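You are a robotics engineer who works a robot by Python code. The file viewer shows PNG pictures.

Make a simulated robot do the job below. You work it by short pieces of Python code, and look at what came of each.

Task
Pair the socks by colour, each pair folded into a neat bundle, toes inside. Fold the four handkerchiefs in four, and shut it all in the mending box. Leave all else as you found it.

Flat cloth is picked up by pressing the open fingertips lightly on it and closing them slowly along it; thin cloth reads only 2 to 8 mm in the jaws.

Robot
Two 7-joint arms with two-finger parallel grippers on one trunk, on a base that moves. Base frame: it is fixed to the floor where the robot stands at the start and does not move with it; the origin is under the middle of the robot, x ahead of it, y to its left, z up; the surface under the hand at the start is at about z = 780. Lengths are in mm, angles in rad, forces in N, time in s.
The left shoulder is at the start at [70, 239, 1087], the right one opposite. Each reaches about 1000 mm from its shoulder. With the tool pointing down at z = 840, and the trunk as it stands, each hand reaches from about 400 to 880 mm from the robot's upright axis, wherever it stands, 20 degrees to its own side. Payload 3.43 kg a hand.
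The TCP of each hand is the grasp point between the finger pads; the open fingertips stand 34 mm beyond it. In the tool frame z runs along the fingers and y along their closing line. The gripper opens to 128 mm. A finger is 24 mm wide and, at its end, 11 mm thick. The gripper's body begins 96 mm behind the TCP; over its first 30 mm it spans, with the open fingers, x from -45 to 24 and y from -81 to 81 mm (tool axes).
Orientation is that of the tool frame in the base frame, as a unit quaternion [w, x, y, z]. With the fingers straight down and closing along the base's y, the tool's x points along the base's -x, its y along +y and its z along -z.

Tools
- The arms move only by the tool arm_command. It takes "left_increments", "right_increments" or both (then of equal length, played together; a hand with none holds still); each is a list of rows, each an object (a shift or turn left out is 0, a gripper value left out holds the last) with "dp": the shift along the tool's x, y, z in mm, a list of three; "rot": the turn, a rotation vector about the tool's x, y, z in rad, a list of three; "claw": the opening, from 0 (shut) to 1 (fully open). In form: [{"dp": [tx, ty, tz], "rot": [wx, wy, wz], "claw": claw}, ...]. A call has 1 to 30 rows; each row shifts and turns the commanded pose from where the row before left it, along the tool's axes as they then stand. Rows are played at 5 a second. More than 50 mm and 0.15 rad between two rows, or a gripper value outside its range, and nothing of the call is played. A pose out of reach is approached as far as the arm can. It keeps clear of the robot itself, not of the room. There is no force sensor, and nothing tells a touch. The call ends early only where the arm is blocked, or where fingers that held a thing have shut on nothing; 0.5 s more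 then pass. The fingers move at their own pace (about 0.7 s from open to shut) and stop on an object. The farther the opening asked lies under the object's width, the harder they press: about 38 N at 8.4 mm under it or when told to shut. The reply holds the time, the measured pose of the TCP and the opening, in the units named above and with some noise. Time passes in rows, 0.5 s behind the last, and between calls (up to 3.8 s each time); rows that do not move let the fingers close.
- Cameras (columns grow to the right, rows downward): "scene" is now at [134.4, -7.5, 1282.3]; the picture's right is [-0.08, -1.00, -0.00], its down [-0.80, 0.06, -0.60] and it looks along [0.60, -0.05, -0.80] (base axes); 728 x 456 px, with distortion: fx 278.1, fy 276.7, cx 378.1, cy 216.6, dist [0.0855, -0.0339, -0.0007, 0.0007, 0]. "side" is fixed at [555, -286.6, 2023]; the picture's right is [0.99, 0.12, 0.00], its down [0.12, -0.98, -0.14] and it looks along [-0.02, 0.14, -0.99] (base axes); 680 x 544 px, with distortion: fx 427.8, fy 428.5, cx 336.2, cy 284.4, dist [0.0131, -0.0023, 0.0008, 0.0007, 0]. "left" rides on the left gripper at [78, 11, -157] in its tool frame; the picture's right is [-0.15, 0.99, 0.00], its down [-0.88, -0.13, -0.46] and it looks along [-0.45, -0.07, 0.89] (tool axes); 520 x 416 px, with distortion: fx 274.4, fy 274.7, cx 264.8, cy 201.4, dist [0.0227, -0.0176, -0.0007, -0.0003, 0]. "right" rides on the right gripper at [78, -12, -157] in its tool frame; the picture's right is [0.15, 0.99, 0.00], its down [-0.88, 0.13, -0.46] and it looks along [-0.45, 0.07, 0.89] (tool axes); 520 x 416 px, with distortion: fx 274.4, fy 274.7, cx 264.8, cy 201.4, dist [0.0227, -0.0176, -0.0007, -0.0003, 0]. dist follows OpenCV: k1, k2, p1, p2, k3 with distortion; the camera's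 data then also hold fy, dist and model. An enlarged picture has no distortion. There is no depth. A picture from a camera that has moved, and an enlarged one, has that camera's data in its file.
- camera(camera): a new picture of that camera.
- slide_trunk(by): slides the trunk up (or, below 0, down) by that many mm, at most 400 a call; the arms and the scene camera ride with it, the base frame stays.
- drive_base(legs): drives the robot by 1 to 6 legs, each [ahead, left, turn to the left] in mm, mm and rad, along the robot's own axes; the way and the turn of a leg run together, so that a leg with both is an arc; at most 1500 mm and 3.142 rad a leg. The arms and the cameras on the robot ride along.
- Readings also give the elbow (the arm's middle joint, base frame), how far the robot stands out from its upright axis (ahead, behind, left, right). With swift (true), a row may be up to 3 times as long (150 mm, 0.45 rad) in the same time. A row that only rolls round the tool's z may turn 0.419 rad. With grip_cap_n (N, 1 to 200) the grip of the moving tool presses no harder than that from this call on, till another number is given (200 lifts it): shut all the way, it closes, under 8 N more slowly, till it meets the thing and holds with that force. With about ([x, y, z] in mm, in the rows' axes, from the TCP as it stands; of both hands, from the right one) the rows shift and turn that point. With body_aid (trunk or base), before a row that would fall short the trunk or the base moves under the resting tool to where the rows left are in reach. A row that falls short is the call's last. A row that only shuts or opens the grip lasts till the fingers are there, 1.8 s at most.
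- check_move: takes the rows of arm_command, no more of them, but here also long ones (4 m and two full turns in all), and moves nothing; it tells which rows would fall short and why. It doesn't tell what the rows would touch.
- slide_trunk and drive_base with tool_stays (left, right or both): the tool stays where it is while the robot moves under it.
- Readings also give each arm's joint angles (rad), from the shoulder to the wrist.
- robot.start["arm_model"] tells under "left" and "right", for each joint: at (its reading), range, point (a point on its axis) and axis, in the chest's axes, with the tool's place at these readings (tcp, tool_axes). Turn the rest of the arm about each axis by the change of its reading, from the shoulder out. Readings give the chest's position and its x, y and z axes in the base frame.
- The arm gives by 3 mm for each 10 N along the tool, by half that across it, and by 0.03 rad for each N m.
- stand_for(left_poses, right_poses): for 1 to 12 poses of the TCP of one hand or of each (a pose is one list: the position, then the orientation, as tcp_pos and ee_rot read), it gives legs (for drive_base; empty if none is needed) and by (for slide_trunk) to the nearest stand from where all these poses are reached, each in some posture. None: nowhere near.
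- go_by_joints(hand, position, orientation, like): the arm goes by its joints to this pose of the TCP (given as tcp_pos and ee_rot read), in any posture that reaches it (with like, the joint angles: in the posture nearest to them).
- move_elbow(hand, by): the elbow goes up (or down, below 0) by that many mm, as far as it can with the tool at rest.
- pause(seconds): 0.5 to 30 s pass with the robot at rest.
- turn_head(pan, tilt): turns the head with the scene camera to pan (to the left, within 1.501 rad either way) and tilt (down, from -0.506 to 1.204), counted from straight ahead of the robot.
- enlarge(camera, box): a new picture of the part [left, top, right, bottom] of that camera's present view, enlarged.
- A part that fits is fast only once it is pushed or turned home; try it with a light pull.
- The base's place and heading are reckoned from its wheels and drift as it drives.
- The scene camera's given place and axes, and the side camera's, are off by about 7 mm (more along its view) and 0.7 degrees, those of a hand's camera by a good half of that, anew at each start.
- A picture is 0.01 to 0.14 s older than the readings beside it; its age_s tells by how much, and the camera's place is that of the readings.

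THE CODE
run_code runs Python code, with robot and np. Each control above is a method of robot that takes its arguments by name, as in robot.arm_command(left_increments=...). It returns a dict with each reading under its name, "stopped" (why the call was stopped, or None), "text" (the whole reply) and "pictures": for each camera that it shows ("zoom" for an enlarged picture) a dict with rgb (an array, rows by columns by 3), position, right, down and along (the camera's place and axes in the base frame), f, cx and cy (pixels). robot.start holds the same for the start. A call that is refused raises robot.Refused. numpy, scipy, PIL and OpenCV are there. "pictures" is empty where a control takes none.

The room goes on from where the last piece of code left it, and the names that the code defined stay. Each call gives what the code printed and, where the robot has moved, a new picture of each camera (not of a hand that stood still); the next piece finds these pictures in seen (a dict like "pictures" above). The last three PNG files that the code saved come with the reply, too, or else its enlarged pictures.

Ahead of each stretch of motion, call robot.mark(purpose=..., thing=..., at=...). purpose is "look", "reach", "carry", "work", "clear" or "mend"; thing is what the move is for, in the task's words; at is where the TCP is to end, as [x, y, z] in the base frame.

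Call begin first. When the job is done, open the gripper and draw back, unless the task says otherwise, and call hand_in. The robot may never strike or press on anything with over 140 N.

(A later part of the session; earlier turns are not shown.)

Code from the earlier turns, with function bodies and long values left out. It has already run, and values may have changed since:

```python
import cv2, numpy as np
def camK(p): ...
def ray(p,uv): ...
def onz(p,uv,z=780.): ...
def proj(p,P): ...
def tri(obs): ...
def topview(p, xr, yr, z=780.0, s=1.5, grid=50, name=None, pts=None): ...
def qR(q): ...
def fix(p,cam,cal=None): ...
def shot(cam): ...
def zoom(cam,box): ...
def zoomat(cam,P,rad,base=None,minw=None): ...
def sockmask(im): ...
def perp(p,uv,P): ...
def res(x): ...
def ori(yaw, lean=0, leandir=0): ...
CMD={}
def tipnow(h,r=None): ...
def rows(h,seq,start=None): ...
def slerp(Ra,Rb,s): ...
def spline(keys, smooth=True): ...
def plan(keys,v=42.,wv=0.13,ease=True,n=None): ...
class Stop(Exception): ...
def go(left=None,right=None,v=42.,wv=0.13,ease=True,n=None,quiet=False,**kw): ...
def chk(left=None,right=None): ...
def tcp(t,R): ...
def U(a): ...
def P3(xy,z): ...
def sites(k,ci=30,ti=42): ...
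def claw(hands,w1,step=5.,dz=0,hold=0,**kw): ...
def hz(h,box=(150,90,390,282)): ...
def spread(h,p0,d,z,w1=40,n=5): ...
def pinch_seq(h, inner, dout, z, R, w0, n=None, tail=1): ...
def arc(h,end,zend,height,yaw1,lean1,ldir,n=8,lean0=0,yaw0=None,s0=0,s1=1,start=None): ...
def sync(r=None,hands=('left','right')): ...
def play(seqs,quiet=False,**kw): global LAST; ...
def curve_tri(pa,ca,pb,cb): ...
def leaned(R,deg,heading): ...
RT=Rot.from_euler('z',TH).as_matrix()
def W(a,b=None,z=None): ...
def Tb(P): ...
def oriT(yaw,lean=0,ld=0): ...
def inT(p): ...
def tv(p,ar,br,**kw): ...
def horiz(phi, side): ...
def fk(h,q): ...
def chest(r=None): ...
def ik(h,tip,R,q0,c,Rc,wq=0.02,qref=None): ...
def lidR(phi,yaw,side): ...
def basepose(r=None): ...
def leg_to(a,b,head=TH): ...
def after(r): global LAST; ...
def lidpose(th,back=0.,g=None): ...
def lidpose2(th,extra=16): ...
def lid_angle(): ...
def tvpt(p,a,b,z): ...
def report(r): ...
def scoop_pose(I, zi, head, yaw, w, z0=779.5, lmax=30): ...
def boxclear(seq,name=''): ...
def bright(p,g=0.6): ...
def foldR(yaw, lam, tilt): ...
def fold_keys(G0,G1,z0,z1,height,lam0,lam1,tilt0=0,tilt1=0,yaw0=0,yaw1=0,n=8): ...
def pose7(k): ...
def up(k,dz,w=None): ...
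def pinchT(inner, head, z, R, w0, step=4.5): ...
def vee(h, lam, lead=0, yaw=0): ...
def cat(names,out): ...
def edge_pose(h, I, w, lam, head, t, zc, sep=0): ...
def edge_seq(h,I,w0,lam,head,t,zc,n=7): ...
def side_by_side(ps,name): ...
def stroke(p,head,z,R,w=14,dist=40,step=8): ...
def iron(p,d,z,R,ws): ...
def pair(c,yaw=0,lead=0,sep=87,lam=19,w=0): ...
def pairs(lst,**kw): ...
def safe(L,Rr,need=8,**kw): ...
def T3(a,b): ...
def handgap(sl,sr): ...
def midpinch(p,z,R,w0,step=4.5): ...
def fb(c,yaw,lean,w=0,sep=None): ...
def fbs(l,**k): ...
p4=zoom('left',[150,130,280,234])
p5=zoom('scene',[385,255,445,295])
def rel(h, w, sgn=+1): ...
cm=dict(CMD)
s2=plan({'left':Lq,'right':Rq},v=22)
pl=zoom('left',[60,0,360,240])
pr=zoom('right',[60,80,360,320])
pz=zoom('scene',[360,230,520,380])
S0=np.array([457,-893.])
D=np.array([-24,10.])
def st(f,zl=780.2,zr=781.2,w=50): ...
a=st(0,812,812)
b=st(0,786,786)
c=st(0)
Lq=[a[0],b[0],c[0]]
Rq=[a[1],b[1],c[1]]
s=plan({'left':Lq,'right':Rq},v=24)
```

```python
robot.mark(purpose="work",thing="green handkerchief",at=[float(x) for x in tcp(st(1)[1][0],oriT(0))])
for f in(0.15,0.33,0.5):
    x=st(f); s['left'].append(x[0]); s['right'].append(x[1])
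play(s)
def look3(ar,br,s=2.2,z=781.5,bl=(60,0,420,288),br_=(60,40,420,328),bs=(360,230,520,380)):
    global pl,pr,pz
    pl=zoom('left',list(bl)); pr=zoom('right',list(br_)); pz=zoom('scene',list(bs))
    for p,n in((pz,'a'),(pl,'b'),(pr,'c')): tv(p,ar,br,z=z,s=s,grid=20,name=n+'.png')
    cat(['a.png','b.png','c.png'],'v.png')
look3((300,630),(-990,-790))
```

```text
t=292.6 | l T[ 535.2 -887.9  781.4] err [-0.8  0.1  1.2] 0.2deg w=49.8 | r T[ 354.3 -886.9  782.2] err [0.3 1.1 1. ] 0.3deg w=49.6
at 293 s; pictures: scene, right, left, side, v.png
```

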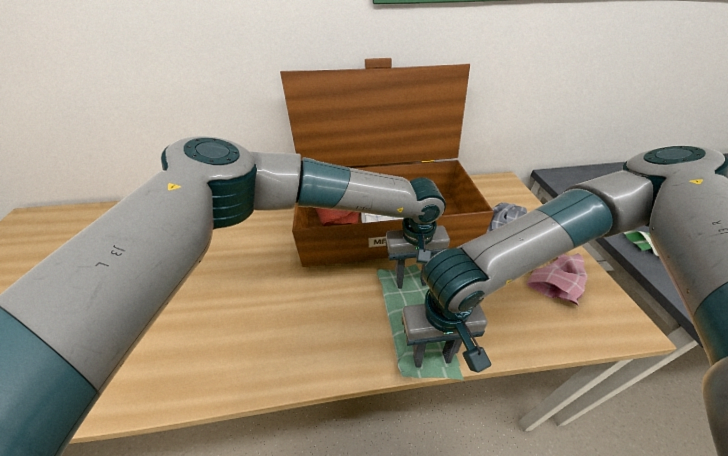

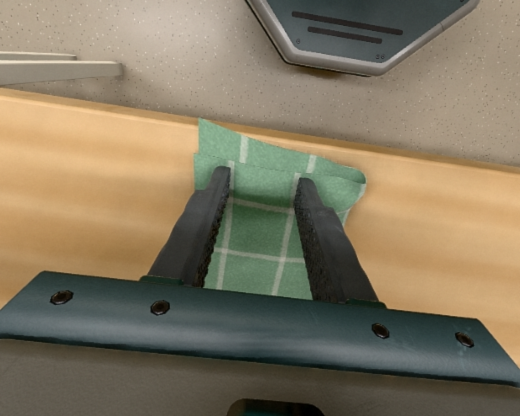

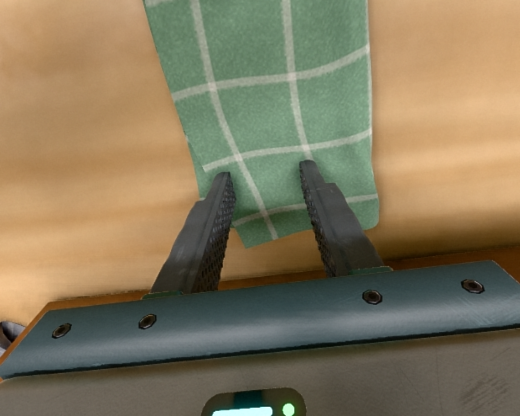

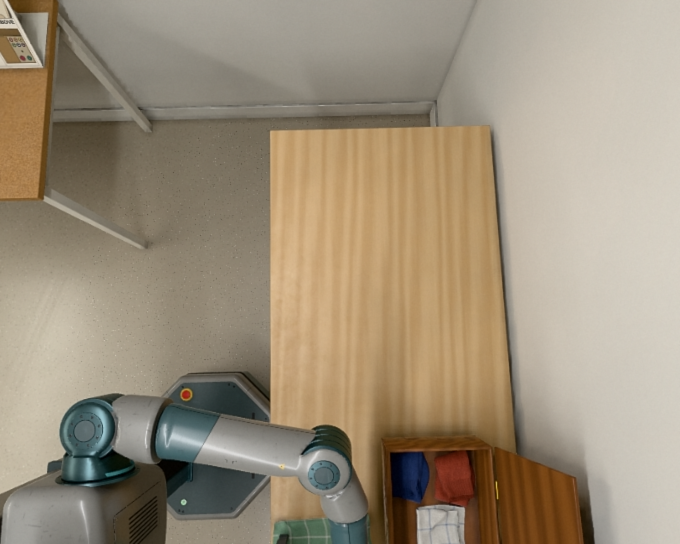

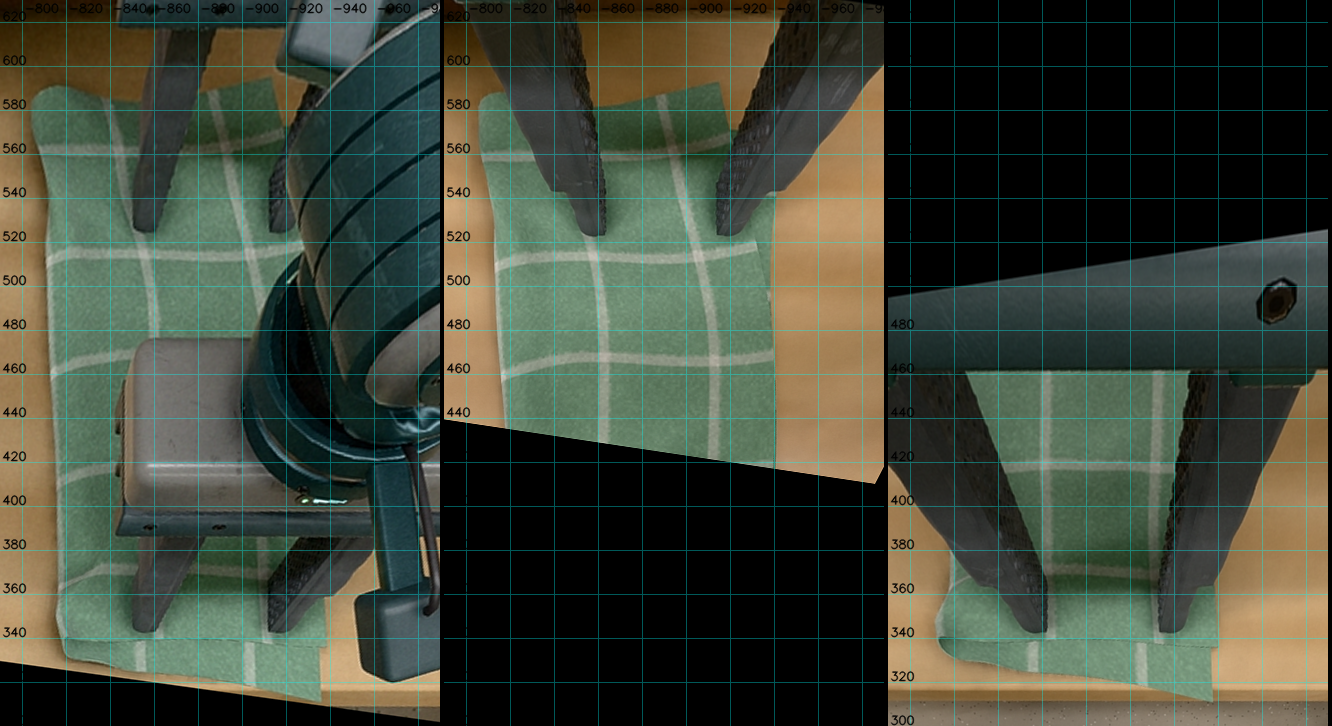

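```python
Rp=oriT(0,8,90); print(np.round(RT.T@Rp[:,1],2))
Lq=[(W(537,-888,790),oriT(0,3,90),50),(W(551,-902,795),Rp,50),(W(553,-903,788),Rp,50),(W(553,-903,783.6),Rp,50)]
t,R,w=CMD['right']; Rs=[(W(Tb(t)+[-24*f,8*f,0.1]),R,w) for f in(0.12,0.32,0.54,0.76,0.92,1)]
boxclear(Lq); chk(left=Lq); chk(right=Rs)
robot.mark(purpose="mend",thing="green handkerchief",at=[float(x) for x in tcp(Rs[-1][0],R)])
play({'left':Lq+[Lq[-1]]*4,'right':[CMD['right']]*5+Rs[:3]})
look3((300,630),(-990,-790))
```

```text
[-0.   1.   0.1]
 clearance to box 24, body over table 121
every row is in reach
every row is in reach
t=294.8 | l T[ 551.7 -902.4  785.7] err [-1.3  0.6  2.1] 0.3deg w=49.6 | r T[ 341.5 -882.2  782.3] err [0.5 1.5 1. ] 0.3deg w=49.6
at 295 s; pictures: scene, right, left, side, v.png
```

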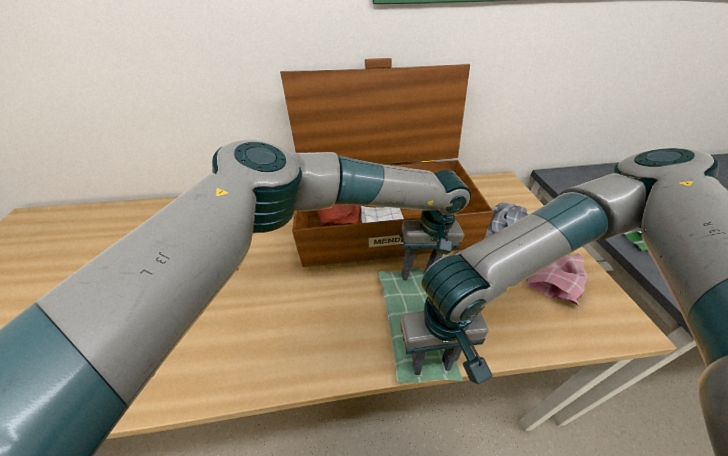

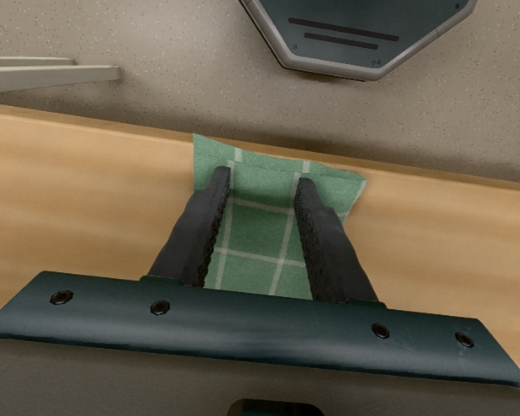

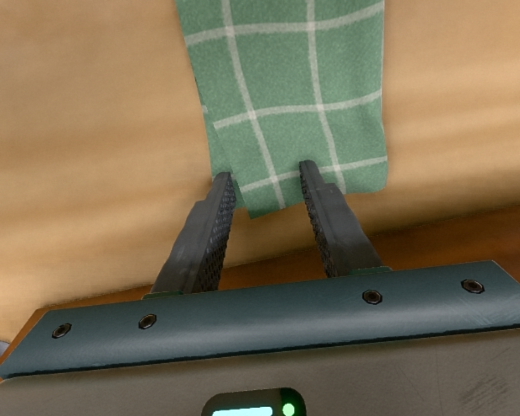

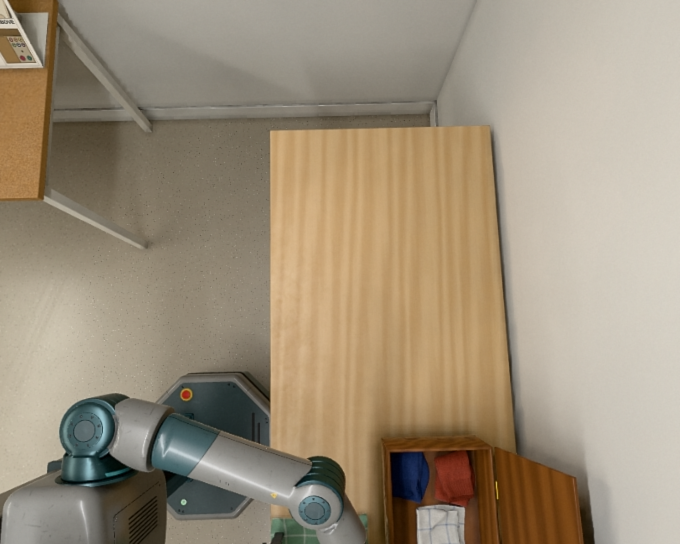

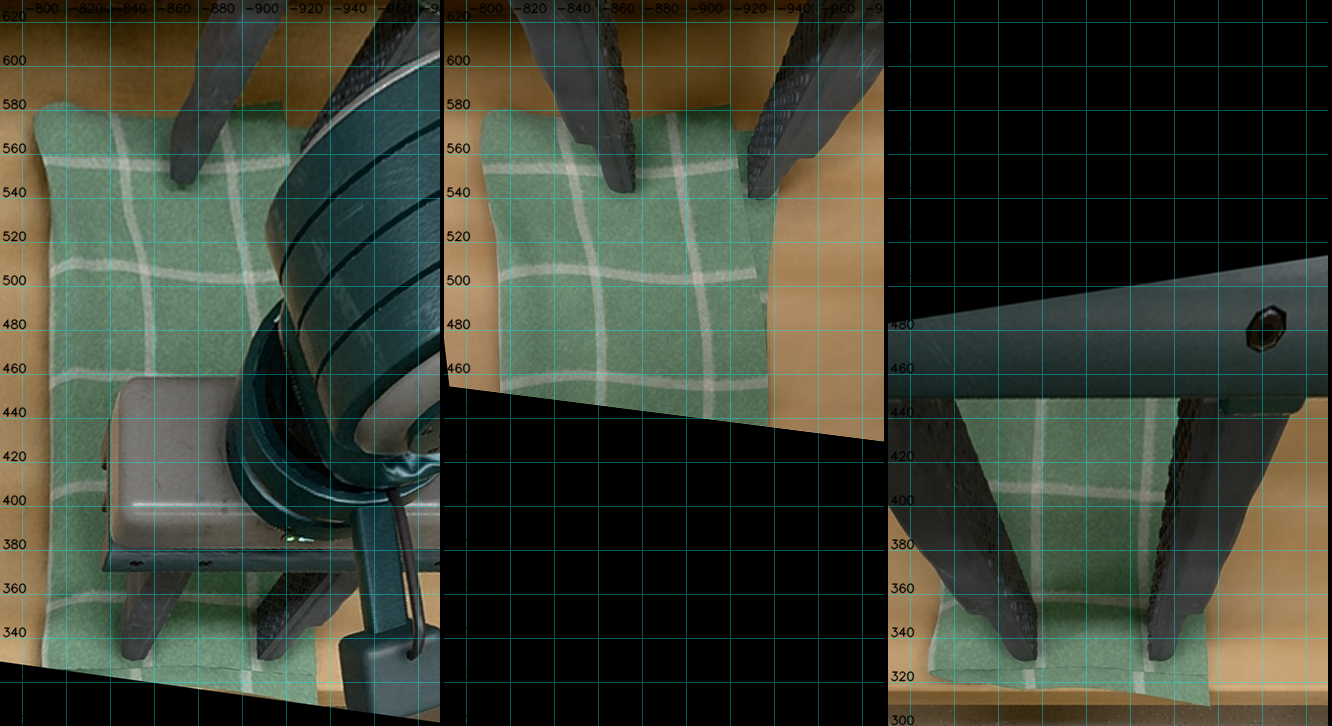

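```python
t,R,w=CMD['right']; Rs=[(W(Tb(t)+[-12*f,1*f,0]),R,w) for f in(0.3,0.7,1)]
play({'right':Rs})
look3((295,610),(-980,-790))
```

```text
t=295.7 | l T[ 551.7 -902.4  785.8] err [-1.3  0.6  2.2] 0.3deg w=49.6 | r T[ 329.9 -881.1  782.4] err [0.9 1.6 1.1] 0.3deg w=49.6
at 296 s; pictures: scene, right, side, v.png
```

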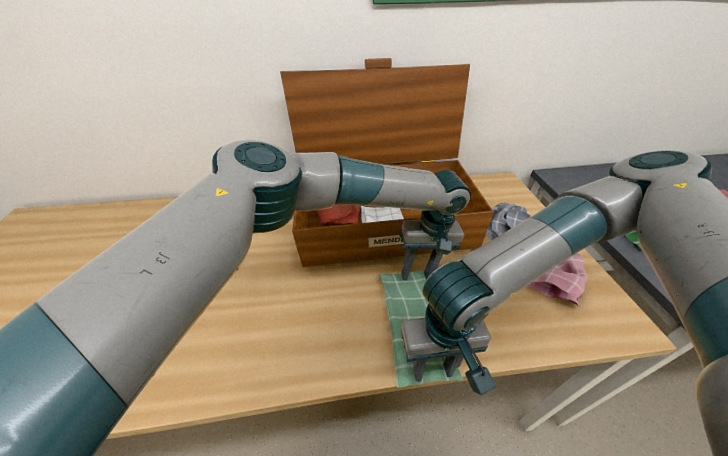

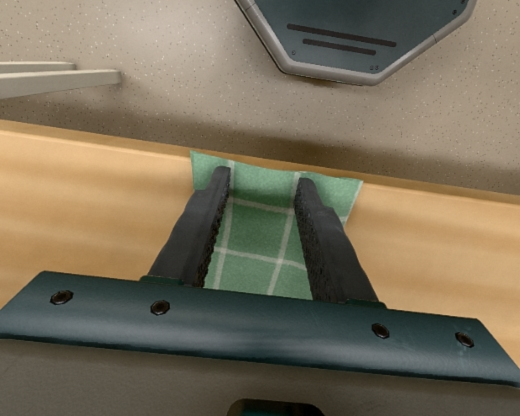

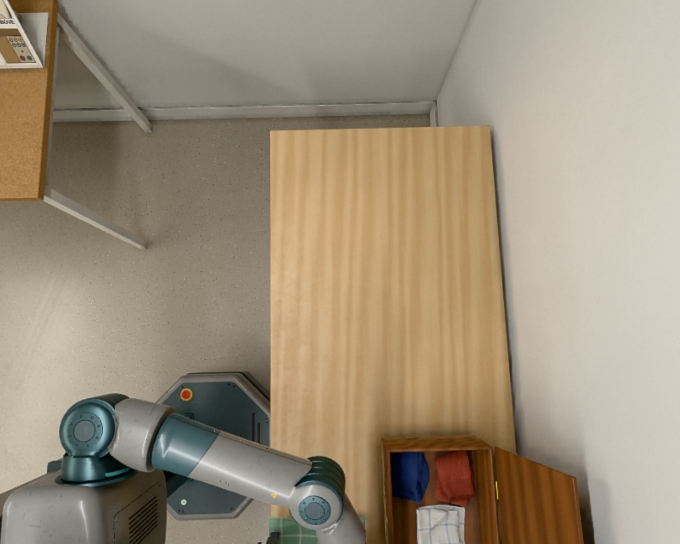

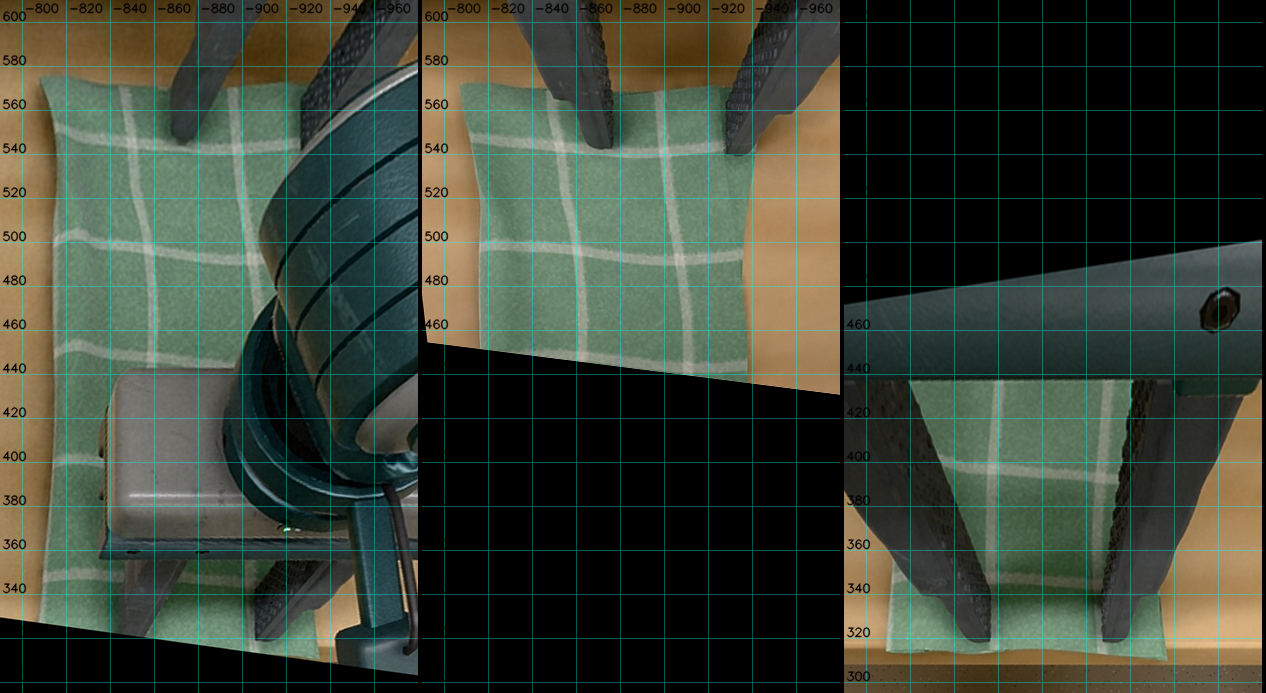

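```python
def vpose(h,a,b,zc,w,lam=19,lead=0,yaw=0):
    # (a,b,zc): where the fingers' outer corners' midpoint is
    R=vee(h,lam,lead,yaw); x=R[:,0]*(-1 if R[2,0]>0 else 1)
    return (W(a,b,zc)-12*x,R,w)
Lq=[(W(550,-898,805),oriT(0,6,90),48),(W(535,-840,850),oriT(25,8,-90),44),(W(490,-790,850),oriT(65,16,-90),40),vpose('left',447,-800,825,38),vpose('left',443.5,-817,797,38)]
Rq=[(W(331,-885,805),oriT(0),48),(W(345,-935,850),oriT(-25,8,90),44),(W(395,-970,850),oriT(-65,16,90),40),vpose('right',438,-955,825,38),vpose('right',441.5,-936,797,38)]
print(np.round(Tb(Lq[-1][0]),1),np.round(Tb(Rq[-1][0]),1))
s=plan({'left':Lq,'right':Rq}); boxclear(s['left']); boxclear(s['right']); handgap(s['left'],s['right']); handgap(s['left'][-1:],s['right'][-1:]); chk(left=Lq,right=Rq); print(len(s['left']))
```

```text
[ 443.5 -828.3  800.9] [ 441.5 -924.7  800.9]
 clearance to box 27, body over table 129
 clearance to box 100, body over table 129
hand gap 25
hand gap 25
right hand would fall short: row 1, 2, 3 (row 1: joint 4 at its end (1 is at the shoulder); short by 12.0 mm and 0.0 rad; another posture of the arm reaches the last pose; with body_aid the robot looks for a place from which the rows are in reach)
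16
at 296 s; pictures: scene, side
```

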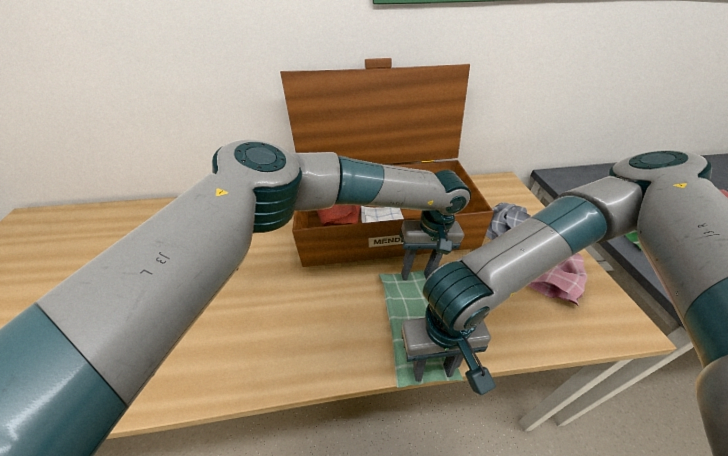

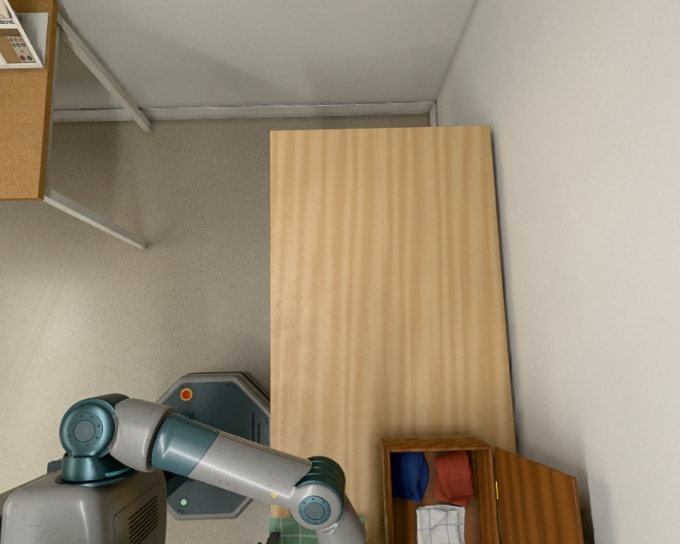

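```python
Lq=[(W(553,-902,793),oriT(0,7,90),50),(W(552,-880,815),oriT(5,2,90),48),(W(540,-825,845),oriT(30,9,-90),44),(W(495,-785,845),oriT(65,16,-90),40),vpose('left',450,-798,822,38),vpose('left',443.5,-817,797,38)]
Rq=[(W(331,-882,789),oriT(0,2,180),50),(W(350,-900,808),oriT(-5,3,180),48),(W(385,-945,835),oriT(-30,9,110),44),(W(412,-968,840),oriT(-65,16,90),40),vpose('right',438,-955,822,38),vpose('right',441.5,-936,797,38)]
s=plan({'left':Lq,'right':Rq}); boxclear(s['left']); boxclear(s['right']); handgap(s['left'],s['right']); chk(left=s['left'],right=s['right']); print(len(s['left']))
print([np.round(Tb(p[0]),0) for p in s['right'][:4]])
```

```text
clearance to box 24, body over table 129
 clearance to box 100, body over table 129
hand gap 19
every row is in reach
16
[array([ 334., -884.,  794.]), array([ 353., -903.,  810.]), array([ 364., -917.,  820.]), array([ 373., -930.,  828.])]
at 296 s; pictures: scene, side
```

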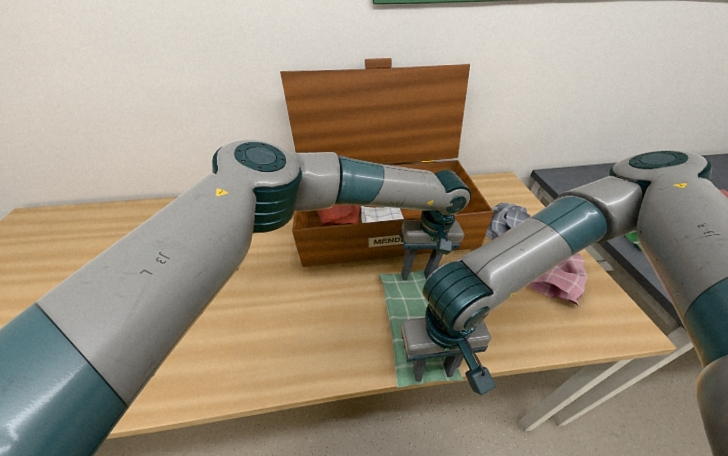

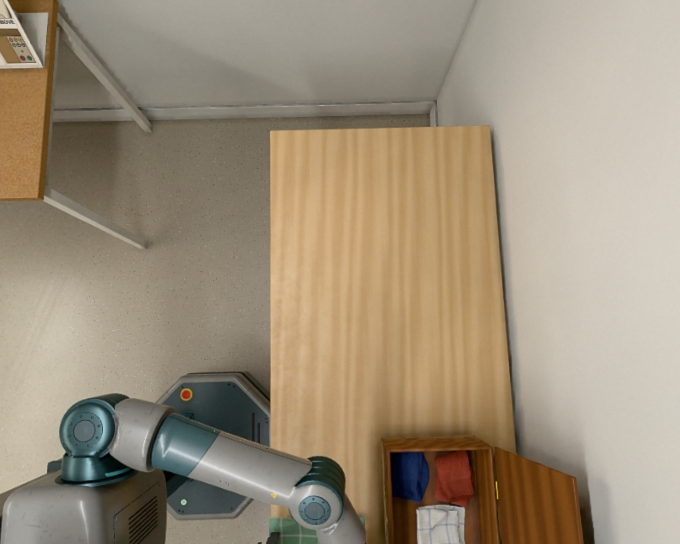

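```python
robot.mark(purpose="reach",thing="green handkerchief",at=[float(x) for x in tcp(Rq[-1][0],Rq[-1][1])])
play({'left':[Lq[0]]+s['left'],'right':[Rq[0]]+s['right']})
look3((295,610),(-980,-790),bl=(60,0,460,320),br_=(60,0,460,320))
```

```text
t=299.7 | l T[ 442.3 -827.9  800.9] err [-1.2  0.4 -0. ] 0.5deg w=37.8 | r T[ 441.  -923.9  801.1] err [-0.5  0.7  0.2] 0.1deg w=37.7
at 300 s; pictures: scene, right, left, side, v.png
```

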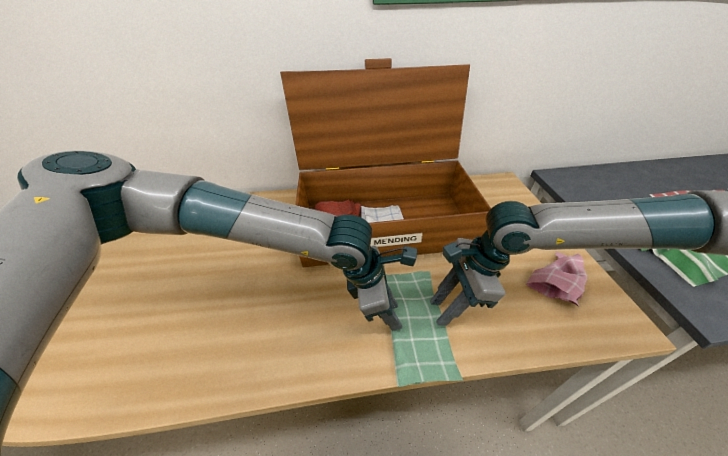

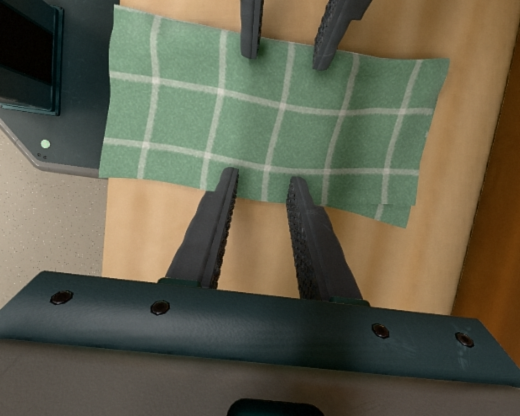

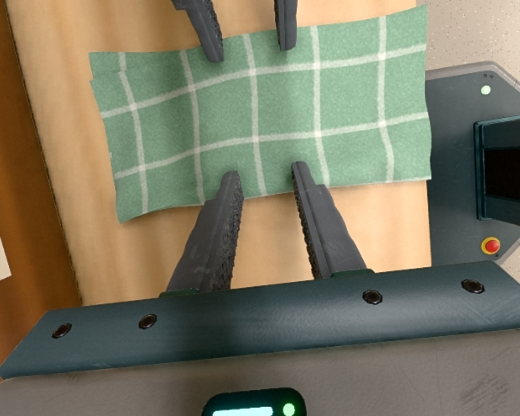

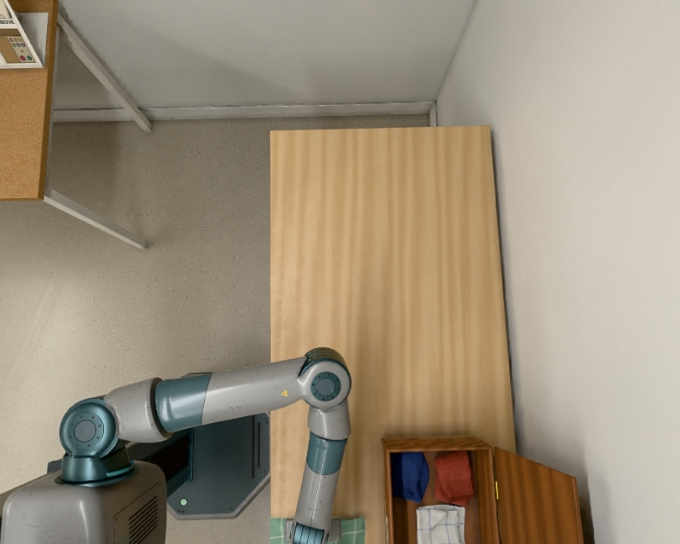

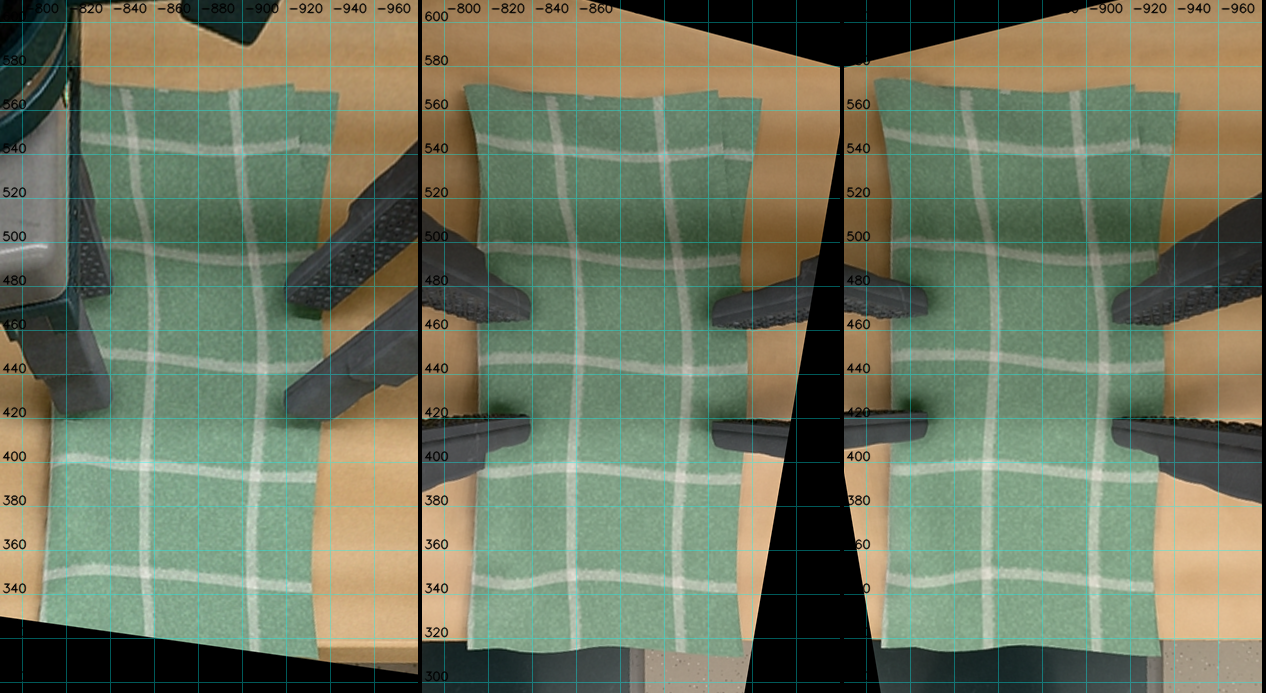

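```python
VL=lambda a,b,z,w=38:vpose('left',a,b,z,w,21); VR=lambda a,b,z,w=38:vpose('right',a,b,z,w,21)
Ls=[VL(444.7,-817,790),VL(444.7,-817,783),VL(444.7,-817,778.2)]; Ls+= [Ls[-1]]*8
Rs=[VR(441.5,-935,790),VR(441.5,-934.5,784),VR(441.5,-934.3,780),VR(441.5,-934.3,779.8),VR(441.5,-931,779.8),VR(441.5,-927,779.8),VR(441.5,-923.3,779.8),VR(441.5,-923.3,785),VR(441.5,-928,786.5),VR(441.5,-933,786)]
handgap([Ls[-1]],[Rs[6]])
robot.mark(purpose="work",thing="green handkerchief",at=[float(x) for x in tcp(Rs[-1][0],Rs[-1][1])])
play({'left':Ls[:len(Rs)],'right':Rs})
pl=zoom('left',[160,0,380,176]); pr=zoom('right',[170,100,370,260]); side_by_side([pl,pr],'w.png')
tv(pl,(380,510),(-960,-880),z=781.5,s=5,grid=10,name='a.png'); tv(pr,(380,510),(-960,-880),z=781.5,s=5,grid=10,name='b.png'); cat(['a.png','b.png'],'v.png')
```

```text
hand gap 27
t=302.0 | l T[ 443.3 -828.4  785.3] err [-1.4 -0.2  2.8] 0.3deg w=37.8 | r T[ 441.  -920.3  790.4] err [-0.5  1.5  0.1] 0.2deg w=37.7
at 302 s; pictures: scene, right, left, side, w.png, v.png
```

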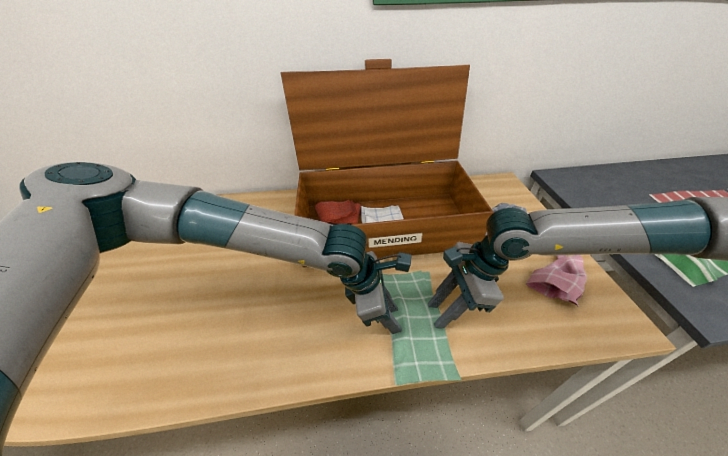

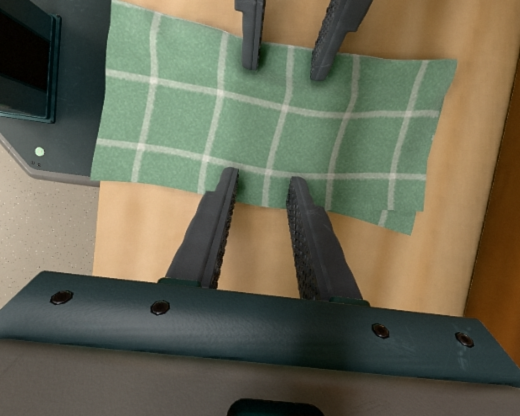

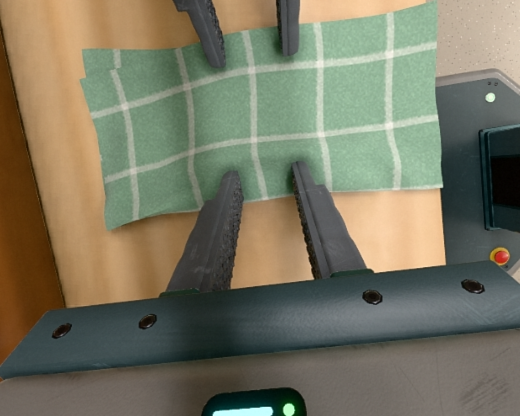

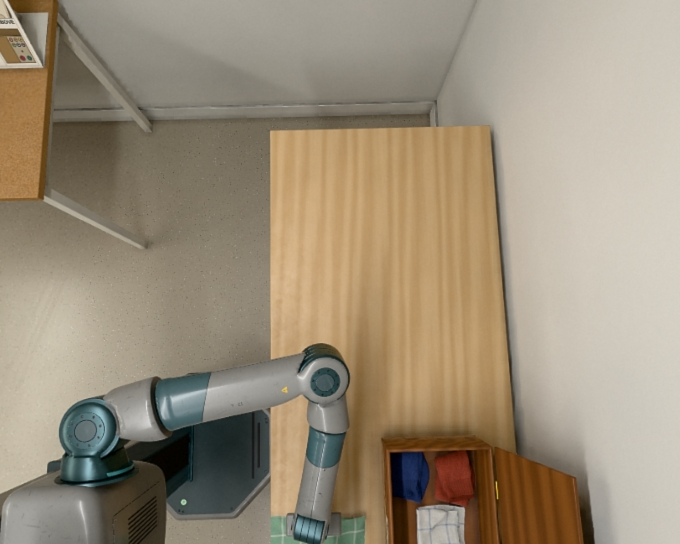

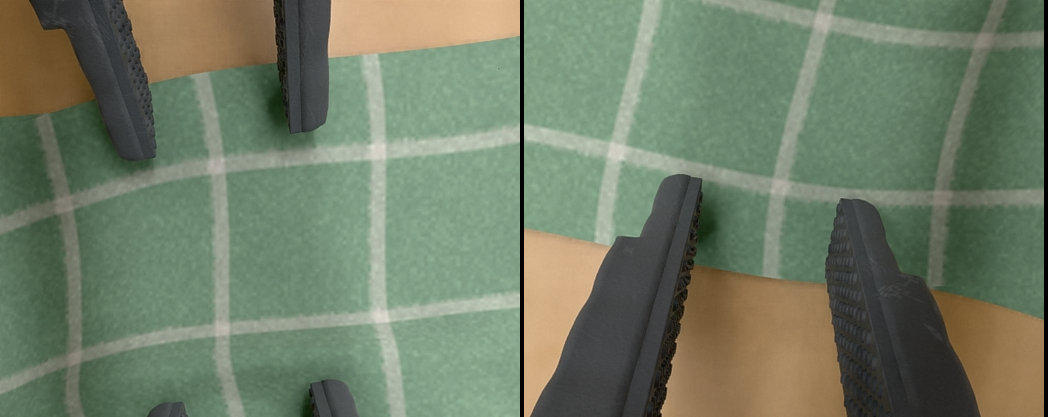

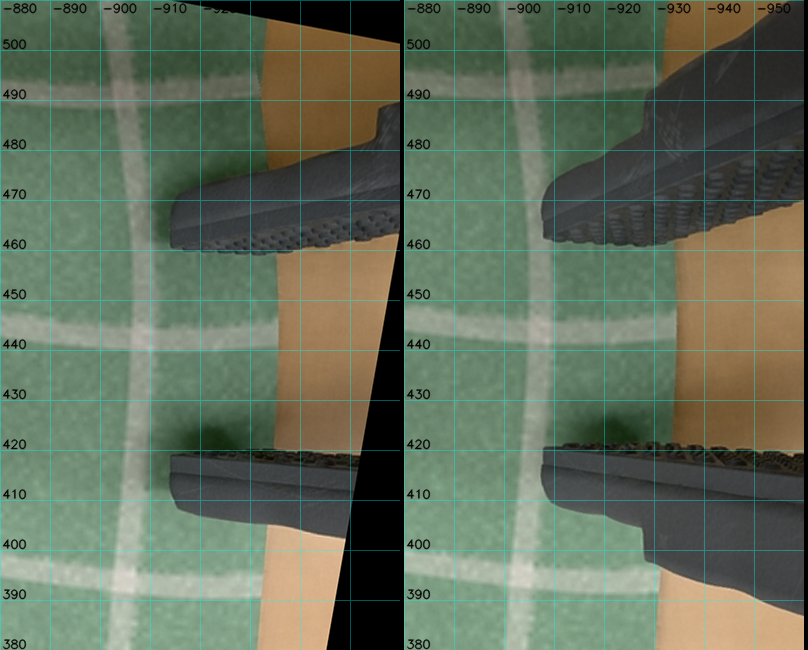

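```python
Ls=[VL(444.7,-817,786),VL(444.7,-823,788),VL(444.7,-826,784),VL(444.7,-826,778.6)]; Ls+=[Ls[-1]]*4
Rs=[VR(441.5,-933,786)]*2+[VR(441.5,-933,783),VR(441.5,-933,779.6),VR(441.5,-933,779.5),VR(441.5,-929.5,779.5),VR(441.5,-925.5,779.5),VR(441.5,-921.5,779.5)]
handgap([Ls[-1]],[Rs[-1]])
robot.mark(purpose="mend",thing="green handkerchief",at=[float(x) for x in tcp(Rs[-1][0],Rs[-1][1])])
play({'left':Ls,'right':Rs})
pl=zoom('left',[160,20,380,196]); pr=zoom('right',[170,70,370,230]); pz=zoom('scene',[385,280,475,350]); side_by_side([pl,pr,pz],'w.png')
```

```text
hand gap 16
t=304.0 | l T[ 443.4 -836.7  785.6] err [-1.3  0.5  2.7] 0.4deg w=37.8 | r T[ 441.7 -910.4  786.3] err [ 0.2 -0.1  2.5] 0.4deg w=37.7
at 304 s; pictures: scene, right, left, side, w.png
```

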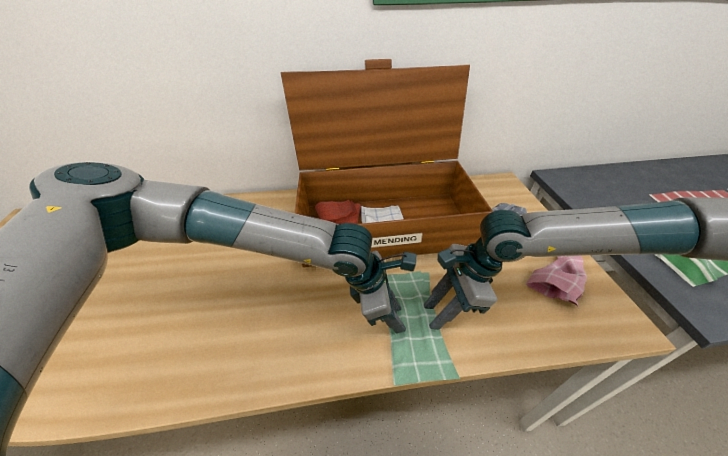

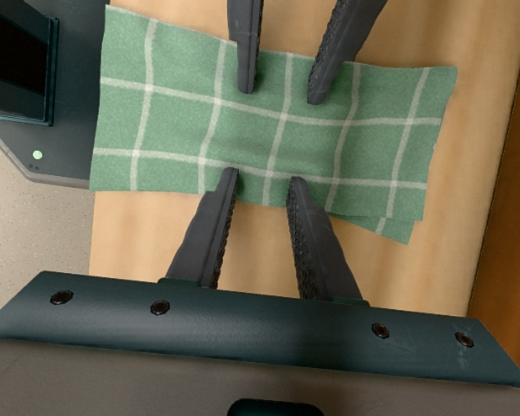

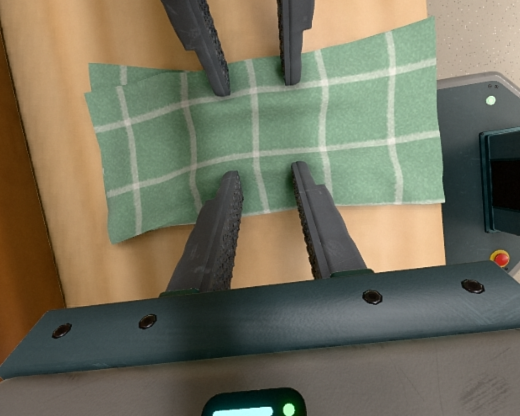

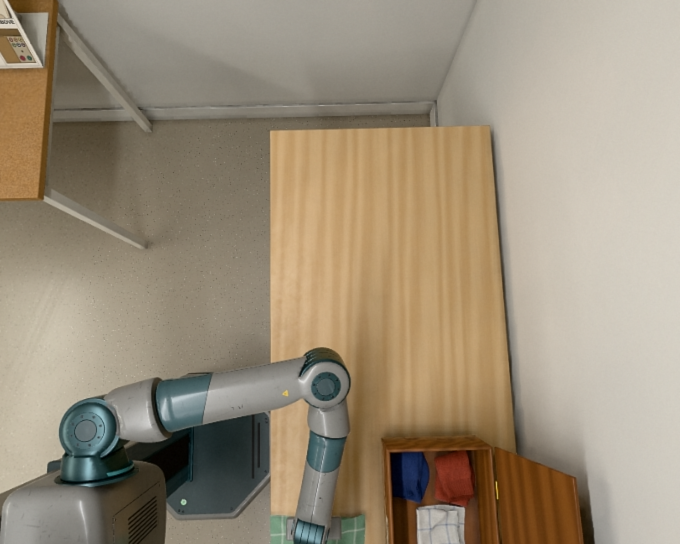

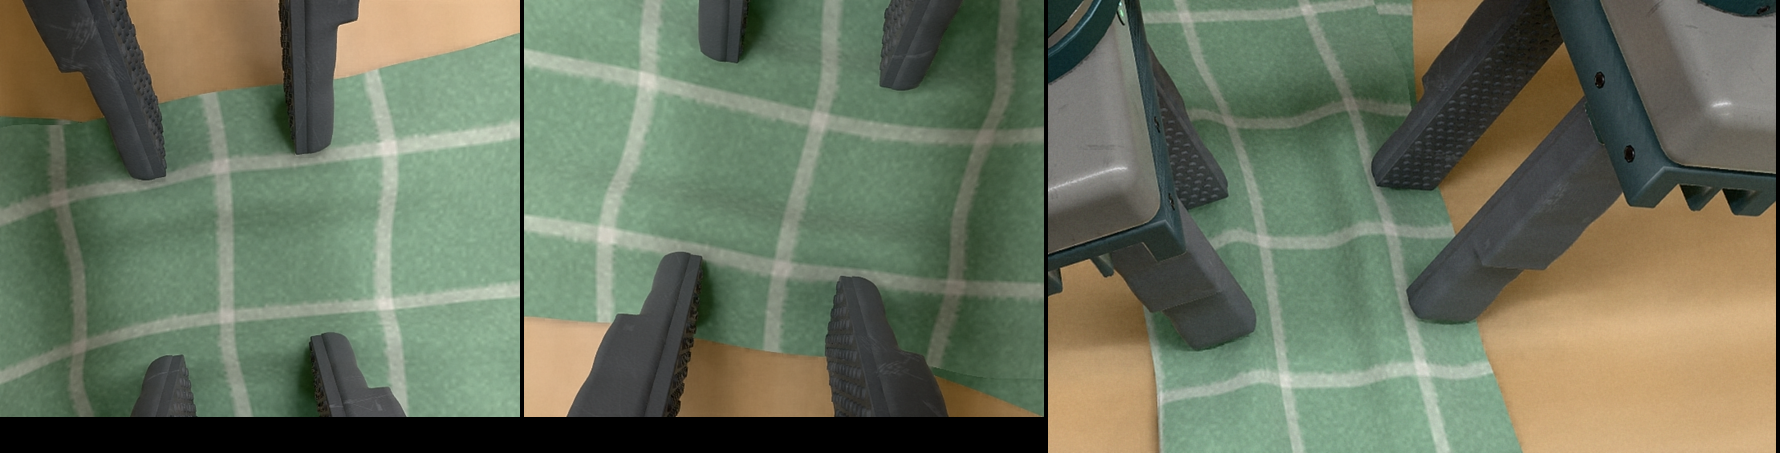

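```python
Ls=[VL(444.7,-826,778.4),VL(444.7,-826,778.2),VL(444.7,-826,778.0)]
Rs=[VR(441.5,-925.5,779.3),VR(441,-929.5,779.0),VR(440.7,-932.8,778.8)]
for i,w in enumerate((34,30,26,22)):
    Ls.append(VL(444.7,-826,778.0-0.05*(i+1),w)); Rs.append(VR(440.7,-932.8,778.8-0.05*(i+1),w))
robot.mark(purpose="work",thing="green handkerchief",at=[float(x) for x in tcp(Rs[-1][0],Rs[-1][1])])
play({'left':Ls,'right':Rs})
look3((295,610),(-980,-790),bl=(60,0,460,320),br_=(60,0,460,320))
pl=zoom('left',[160,20,380,196]); pr=zoom('right',[170,70,370,230]); pz=zoom('scene',[385,280,475,350]); side_by_side([pl,pr,pz],'w.png')
```

```text
t=306.9 | l T[ 443.2 -836.9  785.6] err [-1.5  0.3  3.5] 0.3deg w=22.0 | r T[ 440.3 -920.2  786.2] err [-0.4  1.4  3.3] 0.3deg w=21.4
at 307 s; pictures: scene, right, left, side, v.png, w.png
```

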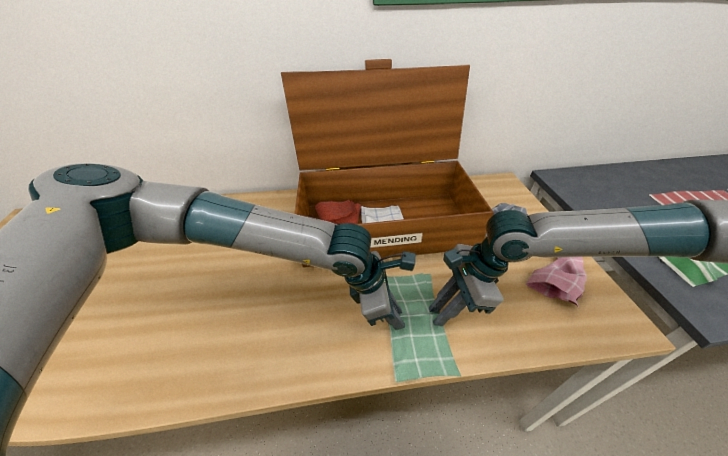

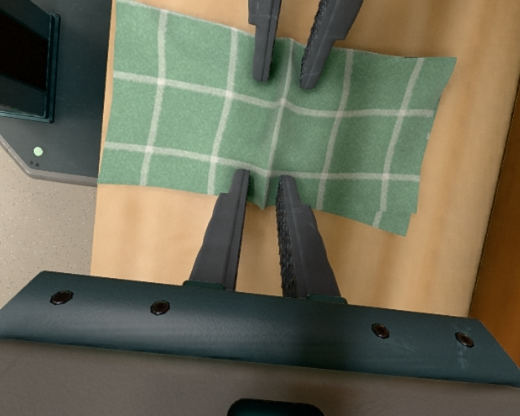

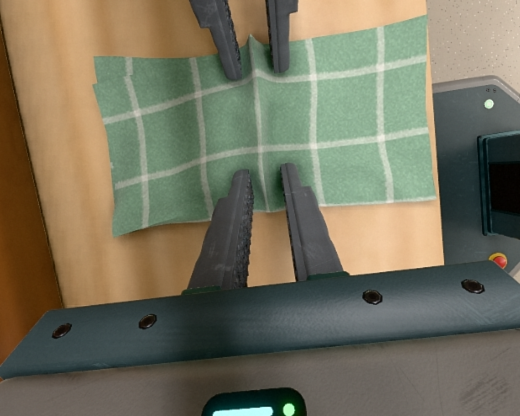

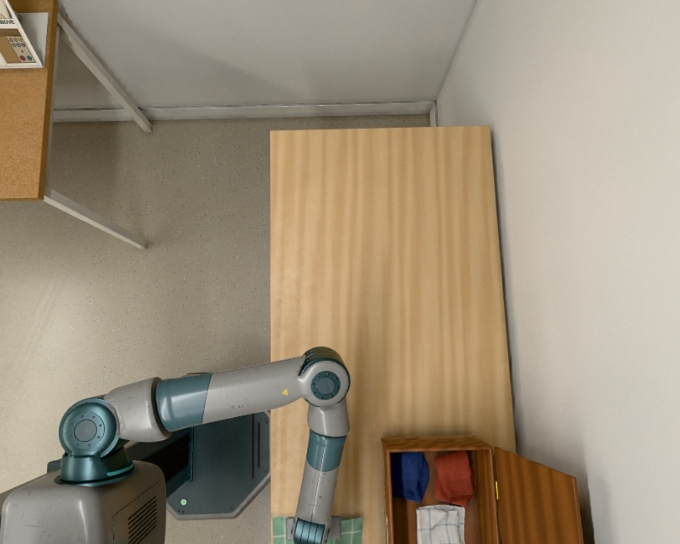

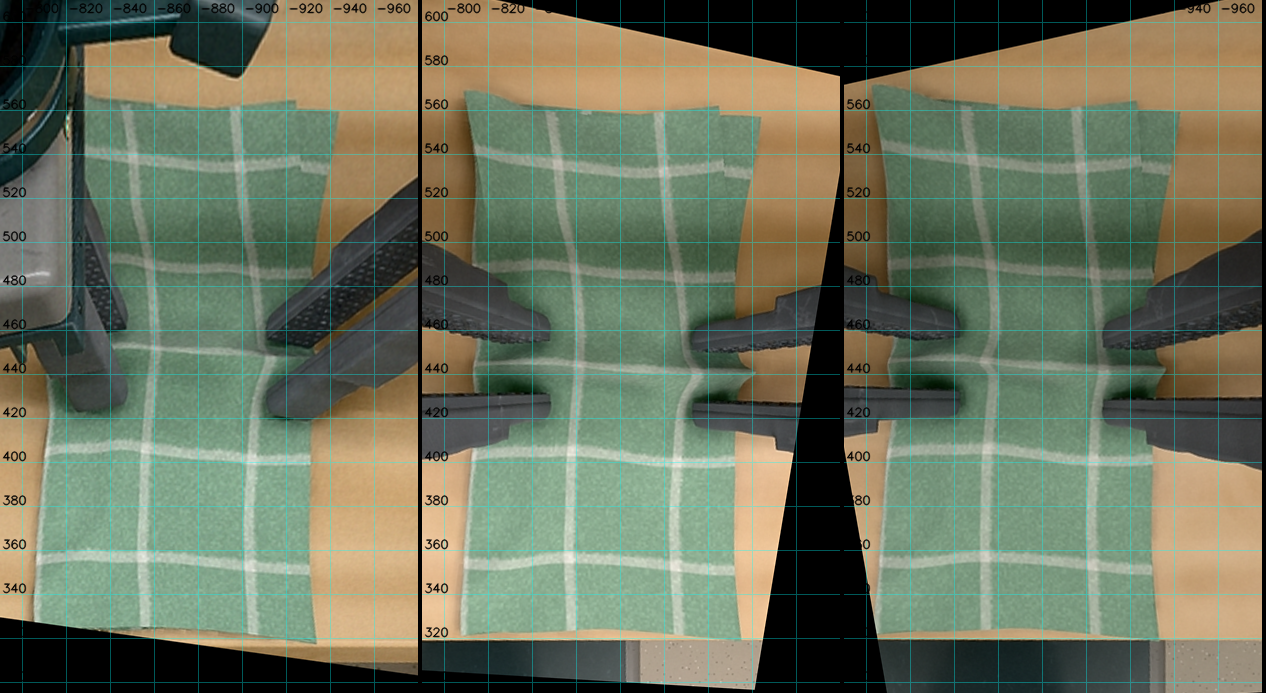

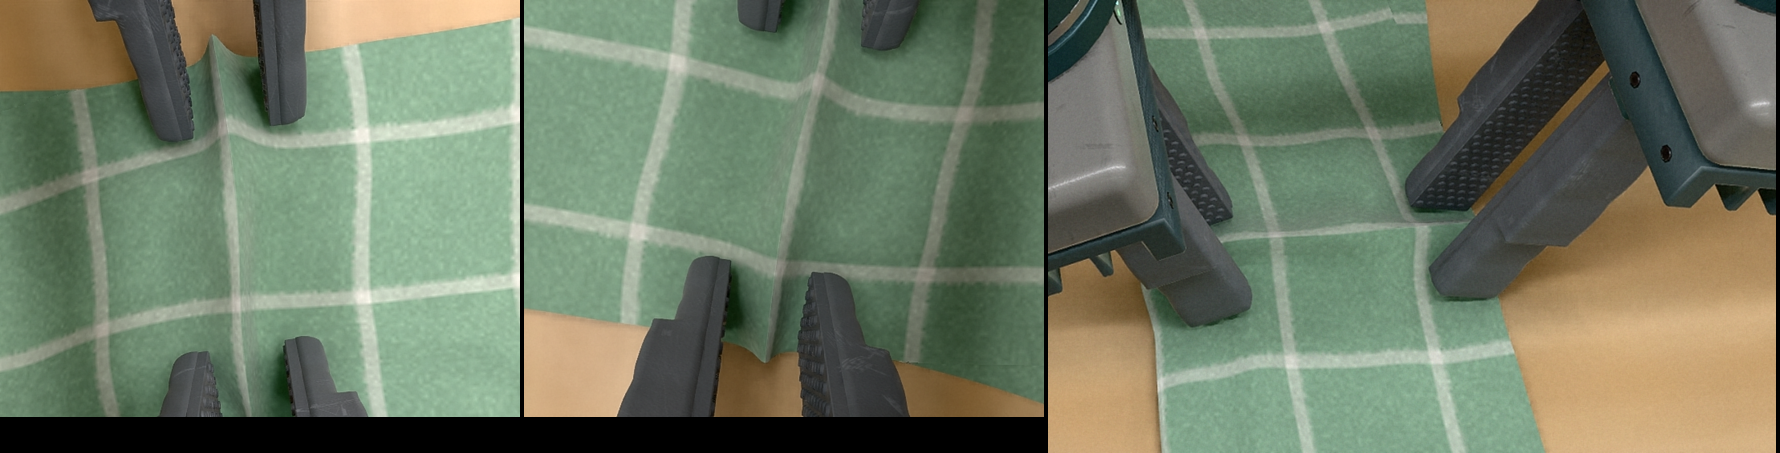

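```python
Ls=[];Rs=[]
for i,w in enumerate((17.5,13,8.5,4,0)):
    Ls.append(VL(444.7,-826,777.8+0.1*(i+1),w)); Rs.append(VR(440.7,-932.8,778.6+0.1*(i+1),w))
play({'left':Ls,'right':Rs})
look3((295,610),(-980,-790),bl=(60,0,460,320),br_=(60,0,460,320))
```

```text
t=313.5 | l T[ 443.9 -837.3  785.6] err [-0.8 -0.1  3. ] 0.2deg w=1.7 | r T[ 440.7 -920.7  786.3] err [0.  0.9 2.9] 0.2deg w=3.5
at 314 s; pictures: scene, right, left, side, v.png
```

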